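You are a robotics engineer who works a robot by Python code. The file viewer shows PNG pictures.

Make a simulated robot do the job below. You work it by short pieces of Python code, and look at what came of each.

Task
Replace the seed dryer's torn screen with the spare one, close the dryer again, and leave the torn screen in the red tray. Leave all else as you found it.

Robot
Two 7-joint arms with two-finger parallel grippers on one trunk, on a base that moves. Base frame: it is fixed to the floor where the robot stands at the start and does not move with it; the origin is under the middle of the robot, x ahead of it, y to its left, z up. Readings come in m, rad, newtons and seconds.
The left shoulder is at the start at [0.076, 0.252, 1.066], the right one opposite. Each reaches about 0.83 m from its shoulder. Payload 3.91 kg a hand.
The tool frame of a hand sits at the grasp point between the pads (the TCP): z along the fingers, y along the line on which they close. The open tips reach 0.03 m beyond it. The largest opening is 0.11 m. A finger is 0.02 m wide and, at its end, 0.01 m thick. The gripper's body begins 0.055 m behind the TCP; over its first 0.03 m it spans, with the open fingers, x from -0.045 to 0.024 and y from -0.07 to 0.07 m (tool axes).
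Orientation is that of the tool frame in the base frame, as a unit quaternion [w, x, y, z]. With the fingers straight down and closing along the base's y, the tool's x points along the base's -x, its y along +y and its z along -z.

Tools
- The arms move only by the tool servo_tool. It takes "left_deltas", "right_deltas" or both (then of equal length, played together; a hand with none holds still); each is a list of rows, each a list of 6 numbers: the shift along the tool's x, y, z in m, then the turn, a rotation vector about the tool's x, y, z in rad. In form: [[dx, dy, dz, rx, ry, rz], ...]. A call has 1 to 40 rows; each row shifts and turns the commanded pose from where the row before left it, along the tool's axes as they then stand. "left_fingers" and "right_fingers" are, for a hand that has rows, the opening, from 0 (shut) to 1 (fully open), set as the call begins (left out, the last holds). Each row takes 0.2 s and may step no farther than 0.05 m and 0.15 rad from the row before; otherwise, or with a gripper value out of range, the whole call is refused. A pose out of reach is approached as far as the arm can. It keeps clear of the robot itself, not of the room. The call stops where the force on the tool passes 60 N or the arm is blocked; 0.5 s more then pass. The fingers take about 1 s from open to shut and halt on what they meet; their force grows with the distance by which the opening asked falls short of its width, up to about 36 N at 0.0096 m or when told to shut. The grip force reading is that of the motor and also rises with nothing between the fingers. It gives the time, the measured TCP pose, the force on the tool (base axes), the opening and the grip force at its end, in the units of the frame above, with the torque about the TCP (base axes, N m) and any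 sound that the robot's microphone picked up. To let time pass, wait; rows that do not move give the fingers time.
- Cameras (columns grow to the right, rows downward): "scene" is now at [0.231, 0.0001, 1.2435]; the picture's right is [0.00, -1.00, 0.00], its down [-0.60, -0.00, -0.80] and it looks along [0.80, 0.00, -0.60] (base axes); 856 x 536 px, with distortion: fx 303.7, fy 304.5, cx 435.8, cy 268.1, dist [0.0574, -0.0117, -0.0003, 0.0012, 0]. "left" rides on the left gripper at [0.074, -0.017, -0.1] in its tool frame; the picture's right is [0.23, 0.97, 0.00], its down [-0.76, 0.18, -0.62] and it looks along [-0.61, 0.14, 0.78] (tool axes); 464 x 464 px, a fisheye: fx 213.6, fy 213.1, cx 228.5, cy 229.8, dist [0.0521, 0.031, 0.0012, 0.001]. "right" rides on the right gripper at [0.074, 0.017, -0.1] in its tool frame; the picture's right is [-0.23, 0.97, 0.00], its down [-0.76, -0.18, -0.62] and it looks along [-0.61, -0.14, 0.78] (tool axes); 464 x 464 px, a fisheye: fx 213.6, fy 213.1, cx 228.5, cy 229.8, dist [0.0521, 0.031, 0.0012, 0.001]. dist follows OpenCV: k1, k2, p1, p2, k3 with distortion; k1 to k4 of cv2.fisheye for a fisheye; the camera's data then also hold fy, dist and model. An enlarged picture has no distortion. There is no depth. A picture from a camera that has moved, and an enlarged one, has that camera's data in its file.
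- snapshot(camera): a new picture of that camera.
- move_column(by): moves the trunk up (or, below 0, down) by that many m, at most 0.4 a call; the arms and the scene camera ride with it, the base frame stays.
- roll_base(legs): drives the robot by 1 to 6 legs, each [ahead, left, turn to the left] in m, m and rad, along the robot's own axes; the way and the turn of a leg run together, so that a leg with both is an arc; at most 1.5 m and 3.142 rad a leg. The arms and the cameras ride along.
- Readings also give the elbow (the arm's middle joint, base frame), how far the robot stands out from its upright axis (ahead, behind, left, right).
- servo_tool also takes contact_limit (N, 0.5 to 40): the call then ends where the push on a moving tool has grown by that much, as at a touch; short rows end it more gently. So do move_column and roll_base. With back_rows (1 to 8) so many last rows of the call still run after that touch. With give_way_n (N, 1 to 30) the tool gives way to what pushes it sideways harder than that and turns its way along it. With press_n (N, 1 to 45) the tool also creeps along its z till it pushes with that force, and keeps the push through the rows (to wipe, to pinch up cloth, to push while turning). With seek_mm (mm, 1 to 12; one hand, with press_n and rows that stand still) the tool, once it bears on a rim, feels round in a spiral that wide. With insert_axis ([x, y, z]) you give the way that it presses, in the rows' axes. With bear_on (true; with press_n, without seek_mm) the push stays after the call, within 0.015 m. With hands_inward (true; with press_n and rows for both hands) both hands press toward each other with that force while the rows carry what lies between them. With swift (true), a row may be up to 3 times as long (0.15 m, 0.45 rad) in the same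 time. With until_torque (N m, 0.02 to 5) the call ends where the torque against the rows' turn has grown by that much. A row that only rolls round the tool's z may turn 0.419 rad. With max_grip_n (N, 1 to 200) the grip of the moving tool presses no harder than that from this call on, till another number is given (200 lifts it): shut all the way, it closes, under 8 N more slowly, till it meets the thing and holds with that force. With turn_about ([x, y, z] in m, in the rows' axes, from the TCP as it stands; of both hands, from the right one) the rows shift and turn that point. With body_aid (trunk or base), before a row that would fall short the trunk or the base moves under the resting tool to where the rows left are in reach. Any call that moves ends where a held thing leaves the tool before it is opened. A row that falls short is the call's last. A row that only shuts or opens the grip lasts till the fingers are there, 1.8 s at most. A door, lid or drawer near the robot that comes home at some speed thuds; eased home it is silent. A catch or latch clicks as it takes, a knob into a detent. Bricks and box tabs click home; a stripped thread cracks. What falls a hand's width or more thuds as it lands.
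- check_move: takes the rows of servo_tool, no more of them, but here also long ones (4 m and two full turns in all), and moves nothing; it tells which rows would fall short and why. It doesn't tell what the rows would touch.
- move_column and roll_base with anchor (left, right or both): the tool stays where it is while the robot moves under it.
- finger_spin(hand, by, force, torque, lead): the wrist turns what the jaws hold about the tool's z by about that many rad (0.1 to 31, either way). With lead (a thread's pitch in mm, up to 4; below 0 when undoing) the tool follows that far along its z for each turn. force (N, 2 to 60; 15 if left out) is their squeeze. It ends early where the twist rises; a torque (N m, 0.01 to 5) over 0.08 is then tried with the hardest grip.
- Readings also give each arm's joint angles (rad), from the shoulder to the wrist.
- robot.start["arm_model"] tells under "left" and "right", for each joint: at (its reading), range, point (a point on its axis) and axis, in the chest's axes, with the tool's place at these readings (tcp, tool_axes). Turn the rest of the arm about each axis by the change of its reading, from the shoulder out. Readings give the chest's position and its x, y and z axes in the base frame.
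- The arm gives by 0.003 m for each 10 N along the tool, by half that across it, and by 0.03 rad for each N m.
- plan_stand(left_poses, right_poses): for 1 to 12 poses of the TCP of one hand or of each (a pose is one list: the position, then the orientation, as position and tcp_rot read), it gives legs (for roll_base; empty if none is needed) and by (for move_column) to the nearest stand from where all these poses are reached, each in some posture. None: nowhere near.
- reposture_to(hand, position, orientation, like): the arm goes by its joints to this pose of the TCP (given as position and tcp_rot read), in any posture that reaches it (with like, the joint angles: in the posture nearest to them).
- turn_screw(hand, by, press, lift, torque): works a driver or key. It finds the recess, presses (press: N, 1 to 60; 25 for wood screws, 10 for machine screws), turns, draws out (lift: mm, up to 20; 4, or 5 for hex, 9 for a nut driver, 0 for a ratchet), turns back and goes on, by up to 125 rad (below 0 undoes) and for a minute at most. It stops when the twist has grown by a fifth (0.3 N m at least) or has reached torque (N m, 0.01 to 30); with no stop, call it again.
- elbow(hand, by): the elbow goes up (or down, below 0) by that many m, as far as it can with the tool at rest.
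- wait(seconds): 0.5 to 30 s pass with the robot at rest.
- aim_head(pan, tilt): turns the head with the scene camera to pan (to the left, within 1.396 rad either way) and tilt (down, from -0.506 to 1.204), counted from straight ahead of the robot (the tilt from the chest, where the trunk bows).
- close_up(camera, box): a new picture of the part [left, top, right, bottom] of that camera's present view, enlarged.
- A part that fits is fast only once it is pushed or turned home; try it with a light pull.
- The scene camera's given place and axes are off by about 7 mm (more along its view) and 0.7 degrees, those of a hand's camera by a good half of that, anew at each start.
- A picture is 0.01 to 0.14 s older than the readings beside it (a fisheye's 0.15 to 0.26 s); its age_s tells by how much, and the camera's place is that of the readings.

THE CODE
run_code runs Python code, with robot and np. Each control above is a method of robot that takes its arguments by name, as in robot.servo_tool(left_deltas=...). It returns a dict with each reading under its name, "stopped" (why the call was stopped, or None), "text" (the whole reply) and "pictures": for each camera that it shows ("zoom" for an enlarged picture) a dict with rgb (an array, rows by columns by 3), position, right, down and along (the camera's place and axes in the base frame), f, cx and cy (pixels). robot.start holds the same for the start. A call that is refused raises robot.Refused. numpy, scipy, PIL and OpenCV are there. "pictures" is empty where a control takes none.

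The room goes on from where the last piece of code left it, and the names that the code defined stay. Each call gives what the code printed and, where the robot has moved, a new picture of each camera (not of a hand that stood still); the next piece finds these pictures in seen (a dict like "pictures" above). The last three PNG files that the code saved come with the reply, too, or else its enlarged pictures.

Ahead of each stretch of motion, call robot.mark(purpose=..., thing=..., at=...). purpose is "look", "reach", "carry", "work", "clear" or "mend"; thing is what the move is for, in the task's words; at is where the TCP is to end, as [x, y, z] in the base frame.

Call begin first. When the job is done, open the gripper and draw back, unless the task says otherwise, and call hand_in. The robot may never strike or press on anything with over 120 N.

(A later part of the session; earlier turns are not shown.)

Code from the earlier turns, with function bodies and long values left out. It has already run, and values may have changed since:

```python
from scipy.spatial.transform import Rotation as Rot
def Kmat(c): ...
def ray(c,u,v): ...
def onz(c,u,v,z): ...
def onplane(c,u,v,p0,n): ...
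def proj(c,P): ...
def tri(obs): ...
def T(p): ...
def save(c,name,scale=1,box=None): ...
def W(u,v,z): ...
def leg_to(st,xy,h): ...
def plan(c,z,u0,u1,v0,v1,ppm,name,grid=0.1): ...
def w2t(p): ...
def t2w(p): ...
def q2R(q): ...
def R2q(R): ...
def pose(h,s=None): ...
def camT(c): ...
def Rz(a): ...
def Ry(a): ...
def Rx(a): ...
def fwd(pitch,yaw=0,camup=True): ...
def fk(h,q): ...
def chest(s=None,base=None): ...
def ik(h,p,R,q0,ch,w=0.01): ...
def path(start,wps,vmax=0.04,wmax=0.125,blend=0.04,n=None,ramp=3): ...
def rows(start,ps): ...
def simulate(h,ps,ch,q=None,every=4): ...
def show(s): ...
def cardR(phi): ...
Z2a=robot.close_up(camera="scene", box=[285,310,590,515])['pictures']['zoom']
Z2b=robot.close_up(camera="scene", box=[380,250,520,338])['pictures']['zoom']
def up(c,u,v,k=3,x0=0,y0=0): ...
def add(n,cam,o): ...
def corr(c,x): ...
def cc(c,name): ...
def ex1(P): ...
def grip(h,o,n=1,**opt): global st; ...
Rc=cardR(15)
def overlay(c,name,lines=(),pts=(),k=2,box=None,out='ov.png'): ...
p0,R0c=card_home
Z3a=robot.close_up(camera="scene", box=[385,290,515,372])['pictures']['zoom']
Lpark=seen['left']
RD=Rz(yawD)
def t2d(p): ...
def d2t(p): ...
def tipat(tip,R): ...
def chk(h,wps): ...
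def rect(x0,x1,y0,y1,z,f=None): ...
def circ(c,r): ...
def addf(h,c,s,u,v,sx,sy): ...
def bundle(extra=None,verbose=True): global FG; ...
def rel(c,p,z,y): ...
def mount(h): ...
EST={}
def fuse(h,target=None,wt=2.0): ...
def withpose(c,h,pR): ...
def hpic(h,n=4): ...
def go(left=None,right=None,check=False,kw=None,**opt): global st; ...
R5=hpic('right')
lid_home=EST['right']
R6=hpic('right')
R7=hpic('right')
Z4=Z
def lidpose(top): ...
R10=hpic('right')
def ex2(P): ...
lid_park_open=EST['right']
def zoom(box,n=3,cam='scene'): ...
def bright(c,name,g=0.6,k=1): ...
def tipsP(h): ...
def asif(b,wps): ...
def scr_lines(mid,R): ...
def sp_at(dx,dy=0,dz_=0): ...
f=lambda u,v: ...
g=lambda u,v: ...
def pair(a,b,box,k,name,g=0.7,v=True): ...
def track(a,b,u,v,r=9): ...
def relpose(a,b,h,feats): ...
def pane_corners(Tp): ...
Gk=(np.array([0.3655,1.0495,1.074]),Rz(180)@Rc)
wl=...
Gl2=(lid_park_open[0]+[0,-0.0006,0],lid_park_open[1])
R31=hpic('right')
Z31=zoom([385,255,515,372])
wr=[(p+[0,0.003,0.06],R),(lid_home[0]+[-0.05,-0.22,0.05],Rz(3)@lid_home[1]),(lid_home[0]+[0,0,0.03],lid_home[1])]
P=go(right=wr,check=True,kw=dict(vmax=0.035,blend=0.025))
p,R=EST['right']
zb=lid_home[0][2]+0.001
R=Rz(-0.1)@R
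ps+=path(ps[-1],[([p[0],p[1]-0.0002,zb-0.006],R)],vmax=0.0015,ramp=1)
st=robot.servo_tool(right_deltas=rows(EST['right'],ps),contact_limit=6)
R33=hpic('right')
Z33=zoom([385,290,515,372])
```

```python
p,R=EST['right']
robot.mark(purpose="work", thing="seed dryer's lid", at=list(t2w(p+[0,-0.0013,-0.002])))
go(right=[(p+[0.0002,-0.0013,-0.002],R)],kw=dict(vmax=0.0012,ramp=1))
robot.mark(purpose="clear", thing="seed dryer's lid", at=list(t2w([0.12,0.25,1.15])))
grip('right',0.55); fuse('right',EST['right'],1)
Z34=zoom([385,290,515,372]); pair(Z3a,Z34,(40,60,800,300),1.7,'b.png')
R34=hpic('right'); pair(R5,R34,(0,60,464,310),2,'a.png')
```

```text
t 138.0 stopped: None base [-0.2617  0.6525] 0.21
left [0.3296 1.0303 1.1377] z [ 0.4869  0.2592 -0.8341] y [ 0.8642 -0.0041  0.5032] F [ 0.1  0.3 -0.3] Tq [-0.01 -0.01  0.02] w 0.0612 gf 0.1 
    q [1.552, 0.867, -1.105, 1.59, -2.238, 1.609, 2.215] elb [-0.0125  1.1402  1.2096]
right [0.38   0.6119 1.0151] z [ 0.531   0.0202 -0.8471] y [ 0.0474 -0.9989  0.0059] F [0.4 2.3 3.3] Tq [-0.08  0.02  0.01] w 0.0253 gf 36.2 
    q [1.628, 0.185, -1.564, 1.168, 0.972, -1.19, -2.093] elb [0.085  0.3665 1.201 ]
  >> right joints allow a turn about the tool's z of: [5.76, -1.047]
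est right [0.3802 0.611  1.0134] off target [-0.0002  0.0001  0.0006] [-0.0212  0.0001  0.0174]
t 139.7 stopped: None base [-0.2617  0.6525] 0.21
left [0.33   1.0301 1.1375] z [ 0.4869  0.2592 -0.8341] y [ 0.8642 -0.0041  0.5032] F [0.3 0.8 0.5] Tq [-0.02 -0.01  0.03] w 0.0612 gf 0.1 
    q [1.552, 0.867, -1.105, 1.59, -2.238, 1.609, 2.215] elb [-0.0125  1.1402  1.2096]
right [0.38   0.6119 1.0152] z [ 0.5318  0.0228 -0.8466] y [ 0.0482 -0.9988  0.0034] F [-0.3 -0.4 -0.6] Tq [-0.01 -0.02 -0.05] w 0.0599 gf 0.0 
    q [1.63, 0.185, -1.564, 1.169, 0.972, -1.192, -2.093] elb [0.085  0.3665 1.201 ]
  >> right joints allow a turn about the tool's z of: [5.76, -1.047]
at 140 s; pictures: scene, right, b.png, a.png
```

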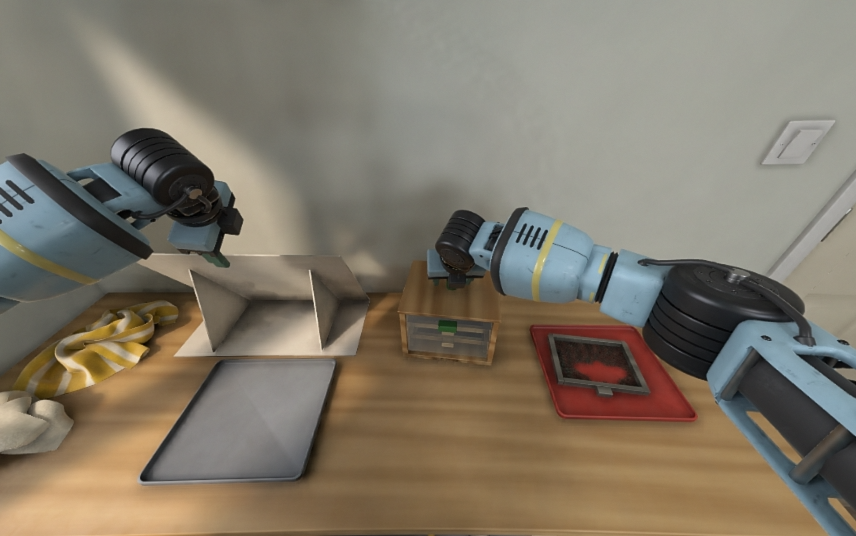

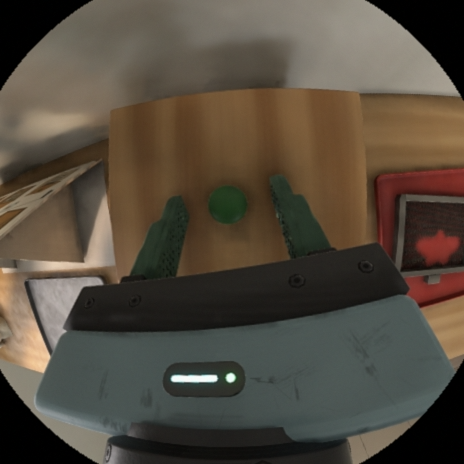

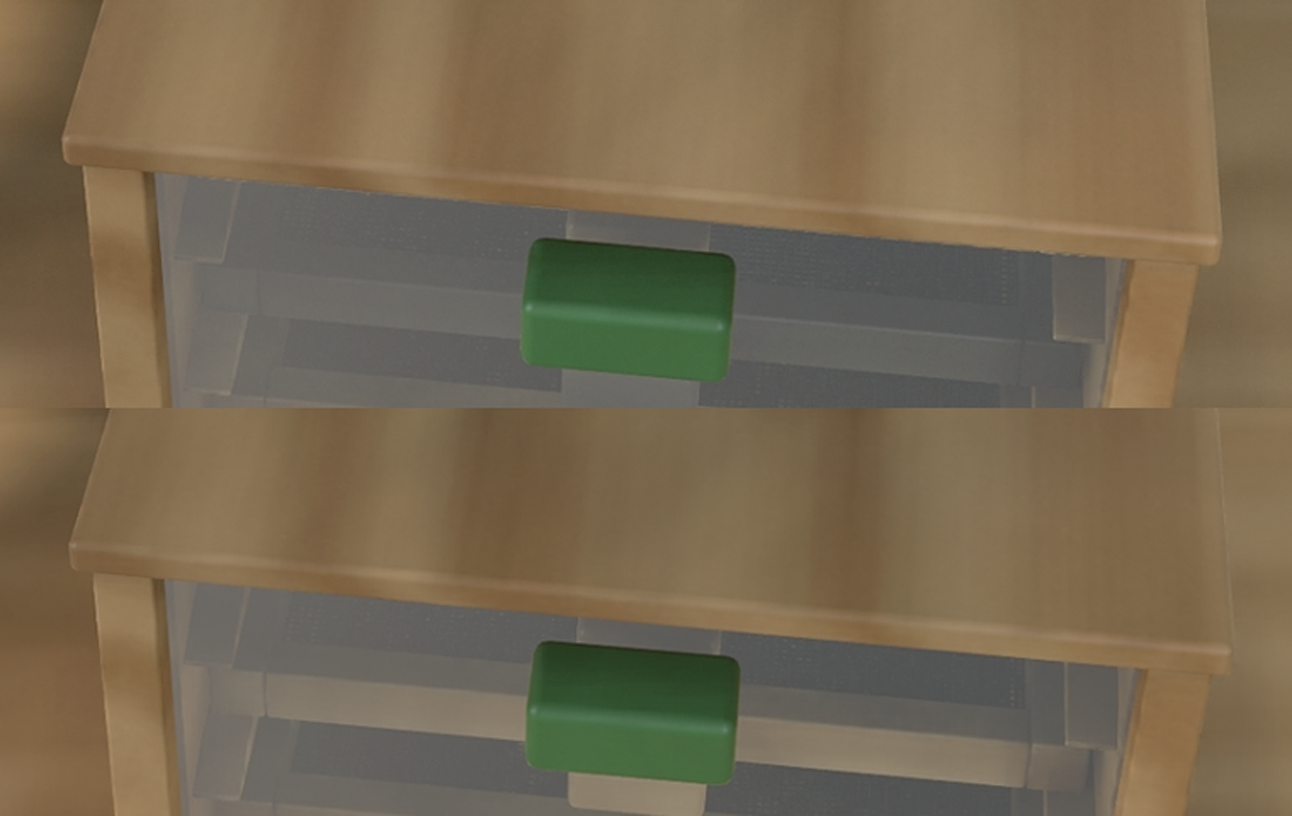

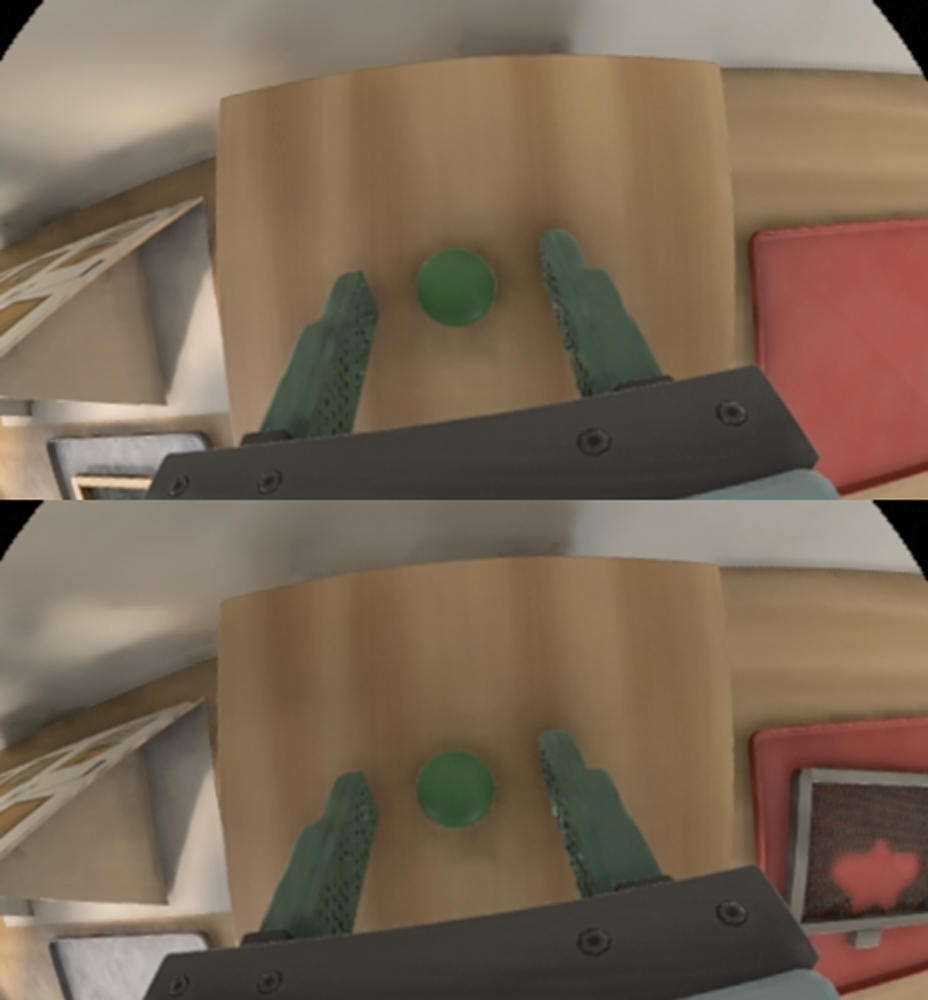

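```python
p,R=EST['right']
wr=[(p-0.07*R[:,2],R),([0.22,0.26,1.13],R)]
wl=[Gk]
zc=1.074+0.06
back=[([0.366,1.05,zc-0.015],Rz(180)@Rc),([0.27,1.05,zc],Rz(165)@Rc),([0.235,1.06,zc],Rz(120)@Rc),([0.222,1.06,zc],Rz(50)@Rc),([0.19,0.98,zc],Rz(12)@Rc),([0.179,0.646,zc-0.01],Rc),([0.179,0.646,1.082],Rc)]
go(left=wl,right=wr,check=True)
chk('left',wl+back)
q=np.array(st['left_joint angles']); cp,cR=chest()
edge=(np.array([[0.183,y,1.083] for y in np.linspace(0.435,0.855,15)])-p0)@R0c
for i,(p_,R_) in enumerate(path(EST['left'],wl+back,blend=0.03)):
    q,e,el=ik('left',p_,R_,q,(cp,cR),0.004); Pj=[cR@x+cp for x in fk('left',q)[2]]
    arm=np.r_[np.linspace(Pj[1],Pj[3],10),np.linspace(Pj[3],Pj[5],10)]; E=p_+edge@R_.T
    if i%3==0 or e>0.002: print(np.round(p_,2),np.round(q,2),round(e,4),np.round(el,2),'arm axis to card',round(np.linalg.norm(arm[:,None]-E[None],axis=2).min(),3))
```

```text
14 rows: every row is in reach
left hand would fall short: row 7, 8 (row 7: the arm would meet the other arm; short by 0.03 m and 0.017 rad; the last pose is in reach with the trunk moved by -0.05 m; with body_aid the robot looks for a place from which the rows are in reach)
[0.34 1.03 1.13] [ 1.54  0.86 -1.11  1.56 -2.25  1.58  2.21] 0.0 [-0.01  1.14  1.2 ] arm axis to card 0.174
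[0.36 1.05 1.11] [ 1.53  0.84 -1.12  1.44 -2.26  1.5   2.13] 0.0 [-0.    1.13  1.2 ] arm axis to card 0.174
[0.27 1.05 1.13] [ 1.47  1.13 -1.05  1.85 -2.05  1.45  1.97] 0.0 [-0.08  1.19  1.21] arm axis to card 0.174
[0.25 1.06 1.13] [ 1.43  1.25 -1.02  1.86 -1.82  1.29  1.54] 0.0 [-0.12  1.21  1.22] arm axis to card 0.174
[0.24 1.06 1.13] [ 1.4   1.3  -0.98  1.79 -1.55  1.24  1.04] 0.0 [-0.13  1.22  1.22] arm axis to card 0.174
[0.23 1.06 1.13] [ 1.39  1.26 -0.95  1.65 -1.35  1.35  0.57] 0.0 [-0.12  1.21  1.21] arm axis to card 0.173
[0.23 1.06 1.13] [ 1.42  1.17 -0.94  1.48 -1.24  1.55  0.17] 0.0 [-0.1   1.2   1.21] arm axis to card 0.125
[0.22 1.06 1.13] [ 1.47  1.06 -0.95  1.31 -1.22  1.78 -0.19] 0.0 [-0.06  1.18  1.21] arm axis to card 0.095
[0.21 1.03 1.13] [ 1.5   0.97 -0.98  1.29 -1.21  1.95 -0.43] 0.0 [-0.04  1.16  1.21] arm axis to card 0.108
[0.19 0.98 1.13] [ 1.63  0.91 -1.2   1.35 -1.13  1.99 -0.63] 0.0 [-0.02  1.15  1.22] arm axis to card 0.122
[0.19 0.88 1.13] [ 1.63  0.73 -1.22  1.46 -1.1   1.91 -0.49] 0.0 [0.02 1.11 1.22] arm axis to card 0.117
[0.18 0.76 1.13] [ 1.65  0.48 -1.25  1.42 -1.12  1.83 -0.37] 0.0 [0.06 1.03 1.22] arm axis to card 0.112
[0.18 0.65 1.11] [ 1.66  0.2  -1.3   1.25 -1.16  1.77 -0.36] 0.0 [0.09 0.94 1.22] arm axis to card 0.118
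at 140 s; pictures: scene
```

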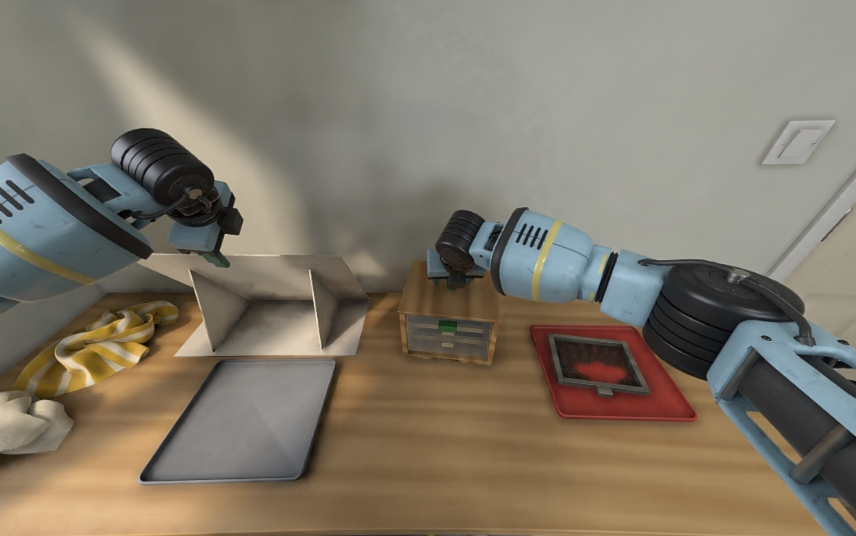

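```python
robot.mark(purpose="reach", thing="instruction card", at=list(t2w(Gk[0])))
go(left=wl,right=wr,right_fingers=0.8,kw=dict(blend=0.025))
Z35=zoom([370,250,720,435]); bright(Z35,'b.png',0.8,1.5)
Z35b=zoom([380,250,520,338]); pair(Z2b,Z35b,(80,40,760,450),1.2,'c.png')
L35=hpic('left'); pair(Lpark,L35,(60,0,360,280),2,'a.png',v=False)
go(left=back,check=True,kw=dict(blend=0.03))
```

```text
t 142.9 stopped: None base [-0.2617  0.6525] 0.21
left [0.3662 1.0489 1.0725] z [ 0.4832  0.2589 -0.8363] y [ 0.8663 -0.0035  0.4995] F [ 0.9 -0.2 -0.7] Tq [-0.03 -0.    0.06] w 0.0612 gf 0.1 
    q [1.47, 0.812, -1.133, 1.403, -2.3, 1.433, 2.152] elb [-0.0011  1.1264  1.1849]
right [0.2189 0.2595 1.1292] z [ 0.5318  0.0228 -0.8466] y [ 0.0482 -0.9988  0.0034] F [-0.3 -0.7 -0.1] Tq [ 0.01 -0.01 -0.01] w 0.088 gf 0.1 
    q [1.721, 1.326, -1.379, 2.014, 1.281, -1.262, -2.468] elb [-0.1342  0.0796  1.2492]
  >> left joints allow a turn about the tool's z of: [5.411, -1.222]
  >> right joints allow a turn about the tool's z of: [5.411, -0.524]
est left [0.366  1.0493 1.0736] off target [ 0.0005 -0.0002 -0.0004] [ 0.0573 -0.0026 -0.0742]
est right [0.2193 0.2599 1.1292] off target [-0.0007 -0.0001 -0.0008] [ 0.0319 -0.0001  0.0109]
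37 rows: every row is in reach
at 143 s; pictures: scene, right, left, b.png, c.png, a.png
```

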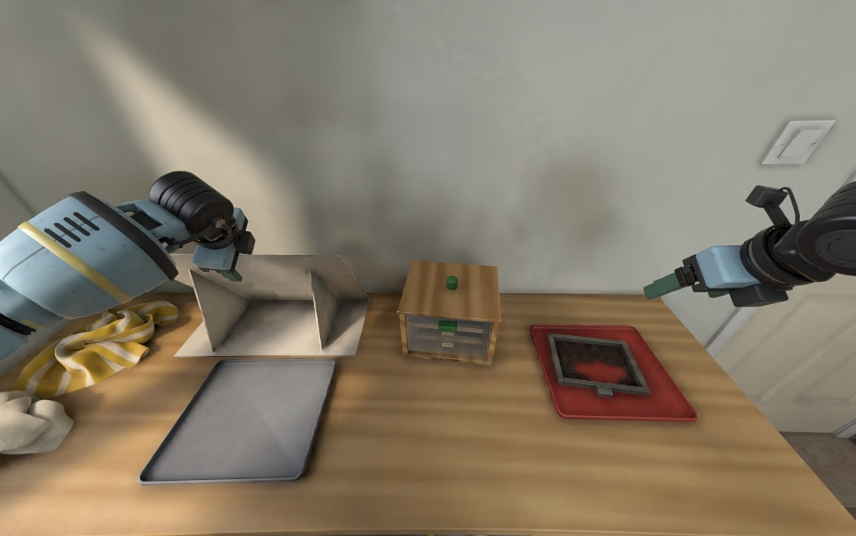

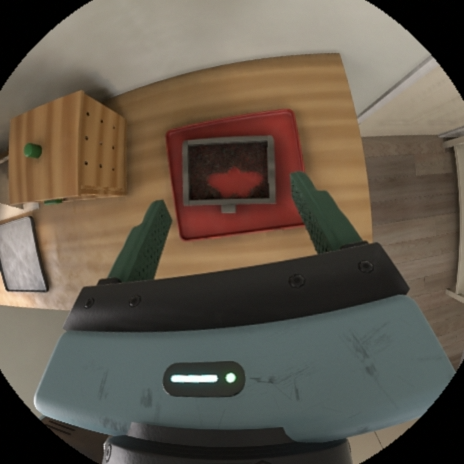

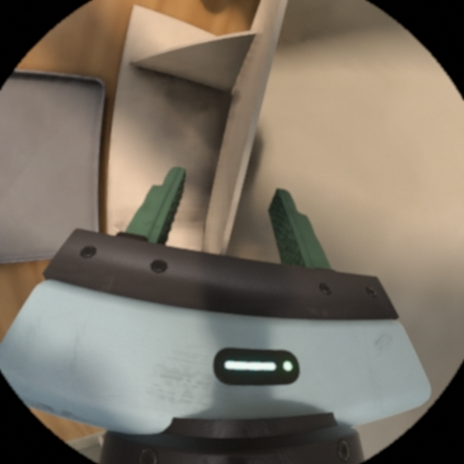

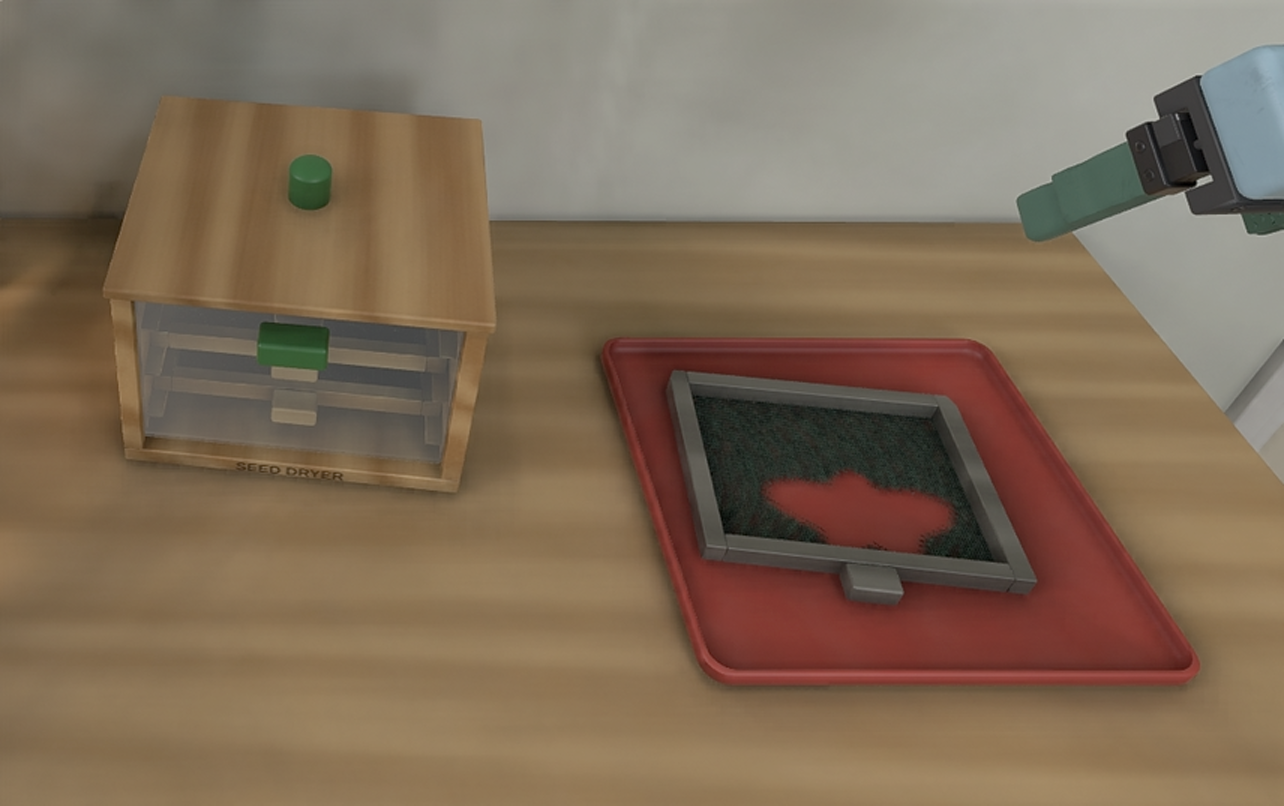

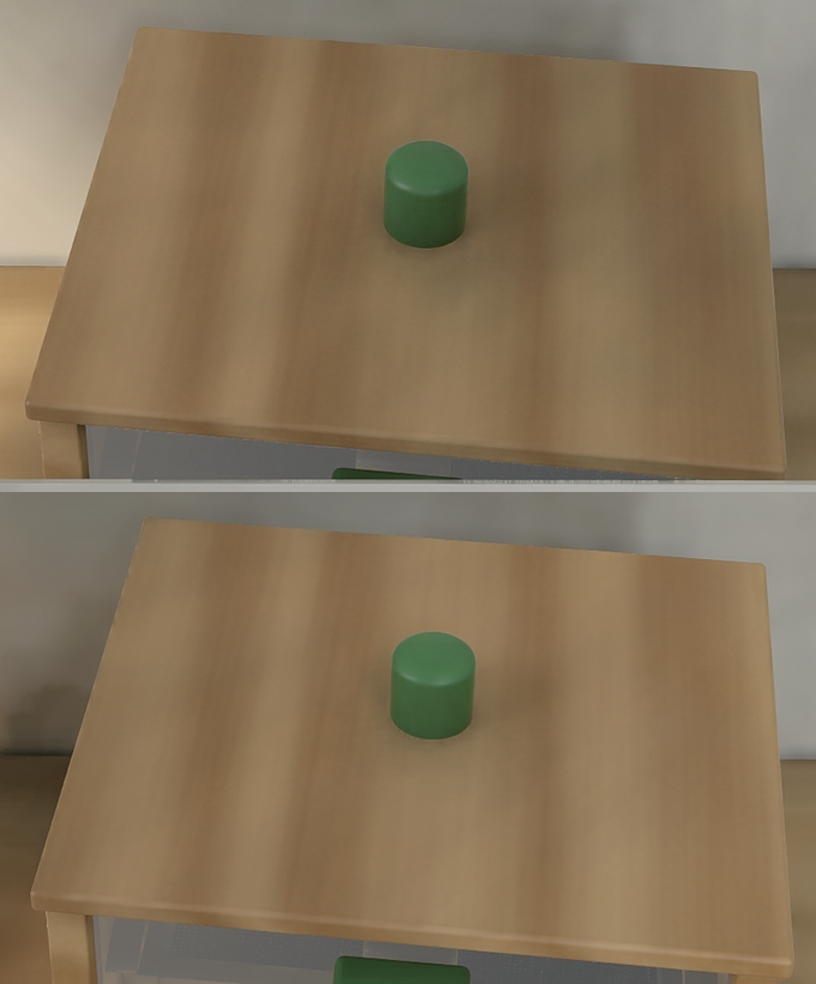

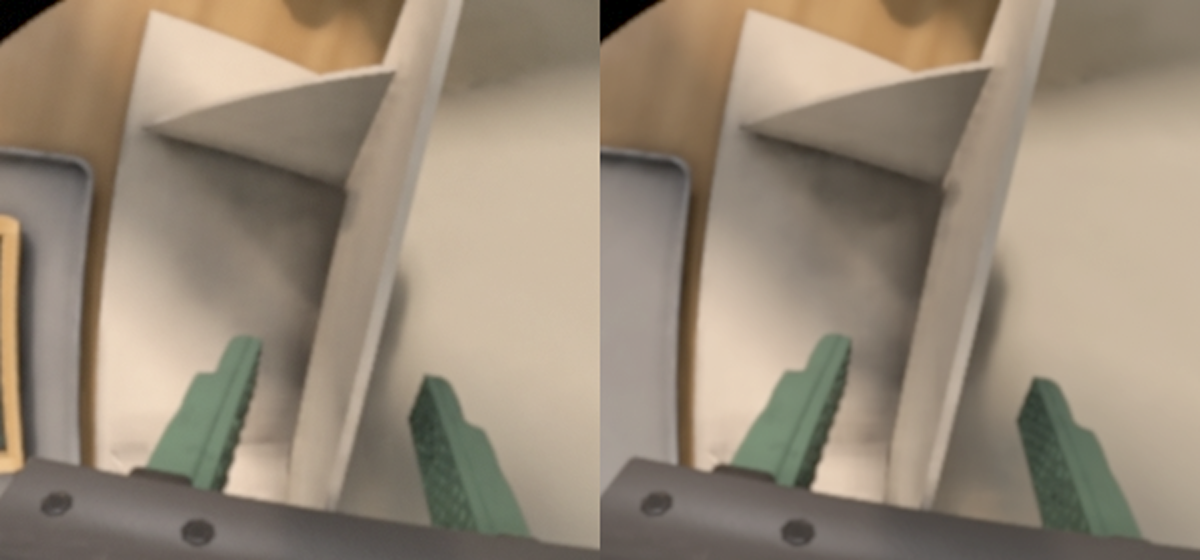

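```python
q=np.array(st['left_joint angles']); cp,cR=chest(); dm=[]
for p_,R_ in path(EST['left'],back,blend=0.03):
    q,e,el=ik('left',p_,R_,q,(cp,cR),0.004); Pj=[cR@x+cp for x in fk('left',q)[2]]
    arm=np.r_[np.linspace(Pj[1],Pj[3],10),np.linspace(Pj[3],Pj[5],10)]; dm.append(np.linalg.norm(arm[:,None]-(p_+edge@R_.T)[None],axis=2).min())
print(min(dm))
if min(dm)>0.085:
    grip('left',0.0); fuse('left',EST['left'],3)
    if 0.001<st['left_gripper_width']<0.006:
        robot.mark(purpose="carry", thing="instruction card, back to its place", at=list(t2w([0.179,0.646,1.074])))
        go(left=back,kw=dict(blend=0.03))
```

```text
0.09421299150272607
t 143.6 stopped: None base [-0.2617  0.6525] 0.21
left [0.3663 1.0488 1.072 ] z [ 0.4832  0.2589 -0.8363] y [ 0.8663 -0.0035  0.4995] F [-0.9 -0.3  0.6] Tq [-0.02  0.06  0.04] w 0.0029 gf 35.8 
    q [1.47, 0.812, -1.133, 1.403, -2.3, 1.435, 2.152] elb [-0.0022  1.1237  1.184 ]
right [0.2191 0.2598 1.1291] z [ 0.5311  0.0245 -0.847 ] y [ 0.0487 -0.9988  0.0016] F [-0.6  0.2  0.1] Tq [-0.02  0.01  0.02] w 0.088 gf 0.1 
    q [1.721, 1.325, -1.379, 2.016, 1.281, -1.262, -2.468] elb [-0.1342  0.0796  1.2492]
  >> left joints allow a turn about the tool's z of: [5.411, -1.222]
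t 151.4 stopped: None base [-0.2617  0.6525] 0.21
left [0.1786 0.6474 1.0832] z [-0.4771 -0.2643 -0.8382] y [-0.8686 -0.0034  0.4955] F [ 0.3  0.1 -2.3] Tq [ 0.01 -0.15  0.01] w 0.0028 gf 36.1 
    q [1.682, 0.211, -1.447, 1.246, -1.101, 1.655, -0.424] elb [0.0869 0.9445 1.2215]
right [0.2193 0.2596 1.1291] z [ 0.5311  0.0245 -0.847 ] y [ 0.0487 -0.9988  0.0016] F [ 0.3  0.4 -0.3] Tq [0.02 0.01 0.01] w 0.088 gf 0.1 
    q [1.719, 1.325, -1.381, 2.014, 1.281, -1.262, -2.468] elb [-0.1342  0.0796  1.2492]
  >> left joints allow a turn about the tool's z of: [2.618, -4.014]
est left [0.1793 0.6462 1.0822] off target [0.0003 0.0002 0.0002] [-0.1456 -0.1892  0.1666]
at 151 s; pictures: scene, left
```

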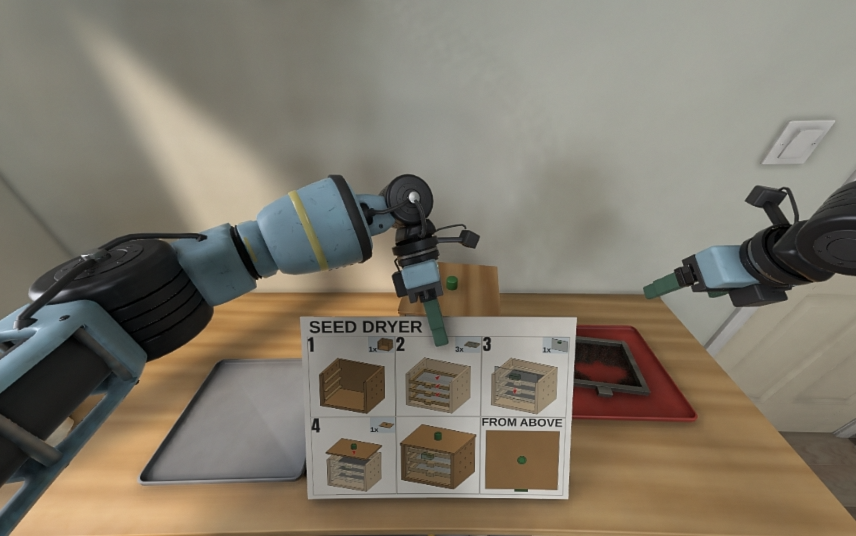

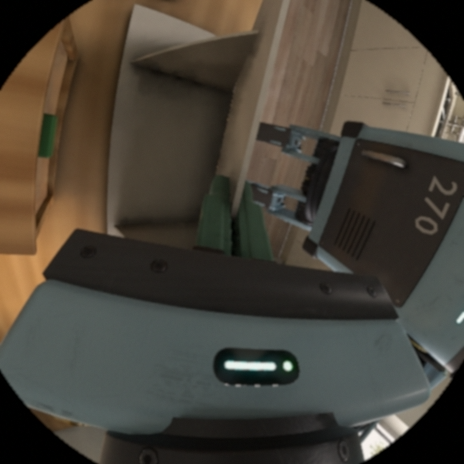

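```python
go(left=[([0.179,0.646,1.0735],Rc)],kw=dict(vmax=0.005))
p,R=EST['left']
Rend=Rz(60)@np.diag([-1.,1,-1])
wl=[(p-0.09*R[:,2],R),([0.22,0.92,1.19],Rend)]
robot.mark(purpose="clear", thing="instruction card", at=list(t2w(wl[-1][0])))
grip('left',0.6); fuse('left',EST['left'],1)
P=go(left=wl,check=True,kw=dict(blend=0.025))
if 'every' in robot.check_move(left_deltas=rows(EST['left'],P['left']))['text']:
    go(left=wl,kw=dict(blend=0.025))
Z36=zoom([285,310,590,515]); pair(Z2a,Z36,(0,0,856,537),0.8,'a.png',v=False)
```

```text
t 152.6 stopped: None base [-0.2617  0.6525] 0.21
left [0.1797 0.6471 1.0728] z [-0.4846 -0.2578 -0.8359] y [-0.8657  0.0041  0.5006] F [-0.4 -0.2 -2.6] Tq [ 0.01 -0.15  0.02] w 0.0028 gf 36.3 
    q [1.67, 0.202, -1.454, 1.236, -1.11, 1.653, -0.44] elb [0.0828 0.9415 1.2177]
right [0.2193 0.2595 1.129 ] z [ 0.5311  0.0245 -0.847 ] y [ 0.0487 -0.9988  0.0016] F [-0.1  0.3  0.3] Tq [-0.01 -0.01 -0.01] w 0.088 gf 0.0 
    q [1.719, 1.325, -1.381, 2.014, 1.281, -1.26, -2.468] elb [-0.1342  0.0796  1.2492]
  >> left joints allow a turn about the tool's z of: [2.618, -4.014]
est left [0.1794 0.6462 1.0732] off target [ 0.0004  0.0002 -0.0003] [-0.027  -0.0054 -0.1141]
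t 153.7 stopped: None base [-0.2617  0.6525] 0.21
left [0.1796 0.6462 1.0735] z [-0.4834 -0.2582 -0.8365] y [-0.8666  0.0059  0.4989] F [0.5 0.2 0.1] Tq [ 0.03  0.04 -0.03] w 0.0658 gf 0.0 
    q [1.67, 0.204, -1.454, 1.243, -1.11, 1.651, -0.436] elb [0.0839 0.9418 1.2181]
right [0.2192 0.2597 1.1289] z [ 0.5311  0.0245 -0.847 ] y [ 0.0487 -0.9988  0.0016] F [ 0.5 -0.  -0.3] Tq [0. 0. 0.] w 0.088 gf 0.1 
    q [1.719, 1.325, -1.381, 2.014, 1.279, -1.26, -2.468] elb [-0.1342  0.0796  1.2492]
  >> left joints allow a turn about the tool's z of: [2.618, -4.014]
11 rows: every row is in reach
t 156.4 stopped: None base [-0.2617  0.6525] 0.21
left [0.2202 0.9193 1.1925] z [-0.0044  0.0007 -1.    ] y [-0.8685  0.4958  0.0042] F [0.4 0.6 0.2] Tq [ 0.01  0.   -0.01] w 0.0658 gf 0.1 
    q [2.042, 0.803, -1.55, 1.621, -1.363, 1.78, -1.248] elb [-0.0018  1.1241  1.314 ]
right [0.219  0.2595 1.1289] z [ 0.5311  0.0245 -0.847 ] y [ 0.0487 -0.9988  0.0016] F [ 0.3 -0.6  0.9] Tq [0.   0.   0.01] w 0.088 gf 0.0 
    q [1.721, 1.326, -1.379, 2.016, 1.281, -1.262, -2.468] elb [-0.1342  0.0796  1.2492]
  >> left joints allow a turn about the tool's z of: [1.745, -4.363]
est left [0.2201 0.9192 1.1914] off target [ 0.0001 -0.0008  0.0014] [-0.0163  0.1524  0.1379]
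at 156 s; pictures: scene, left, a.png
```

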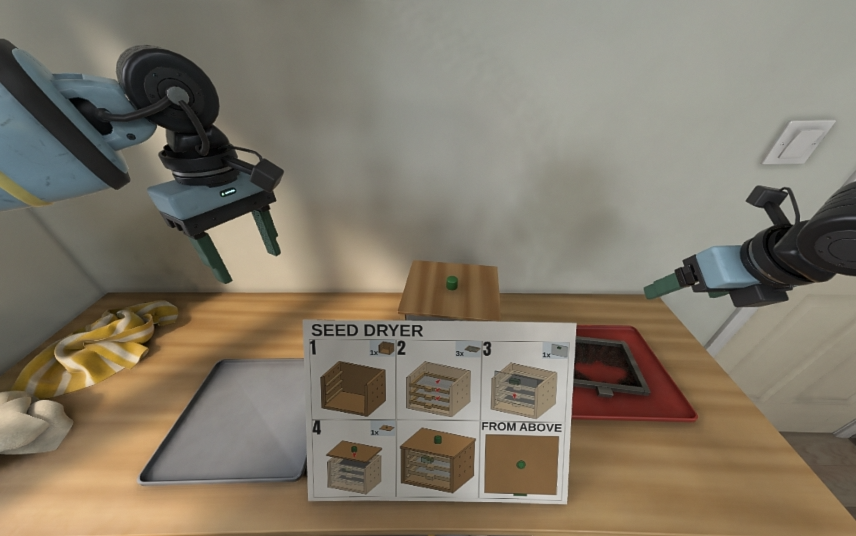

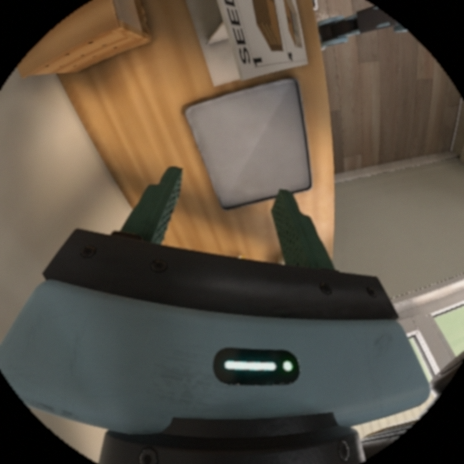

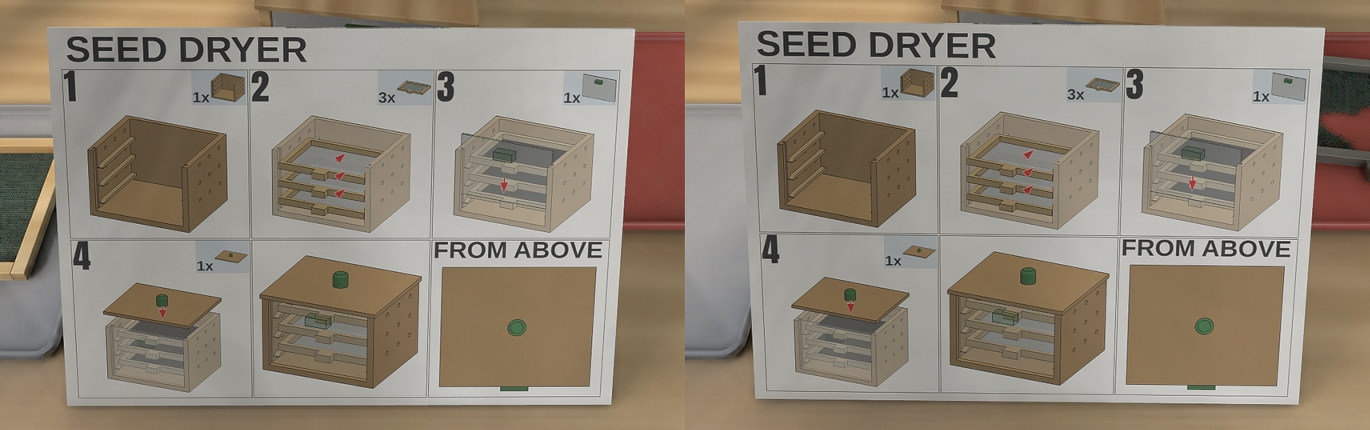

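Request:
hand_in()

```text
Handed in.
```

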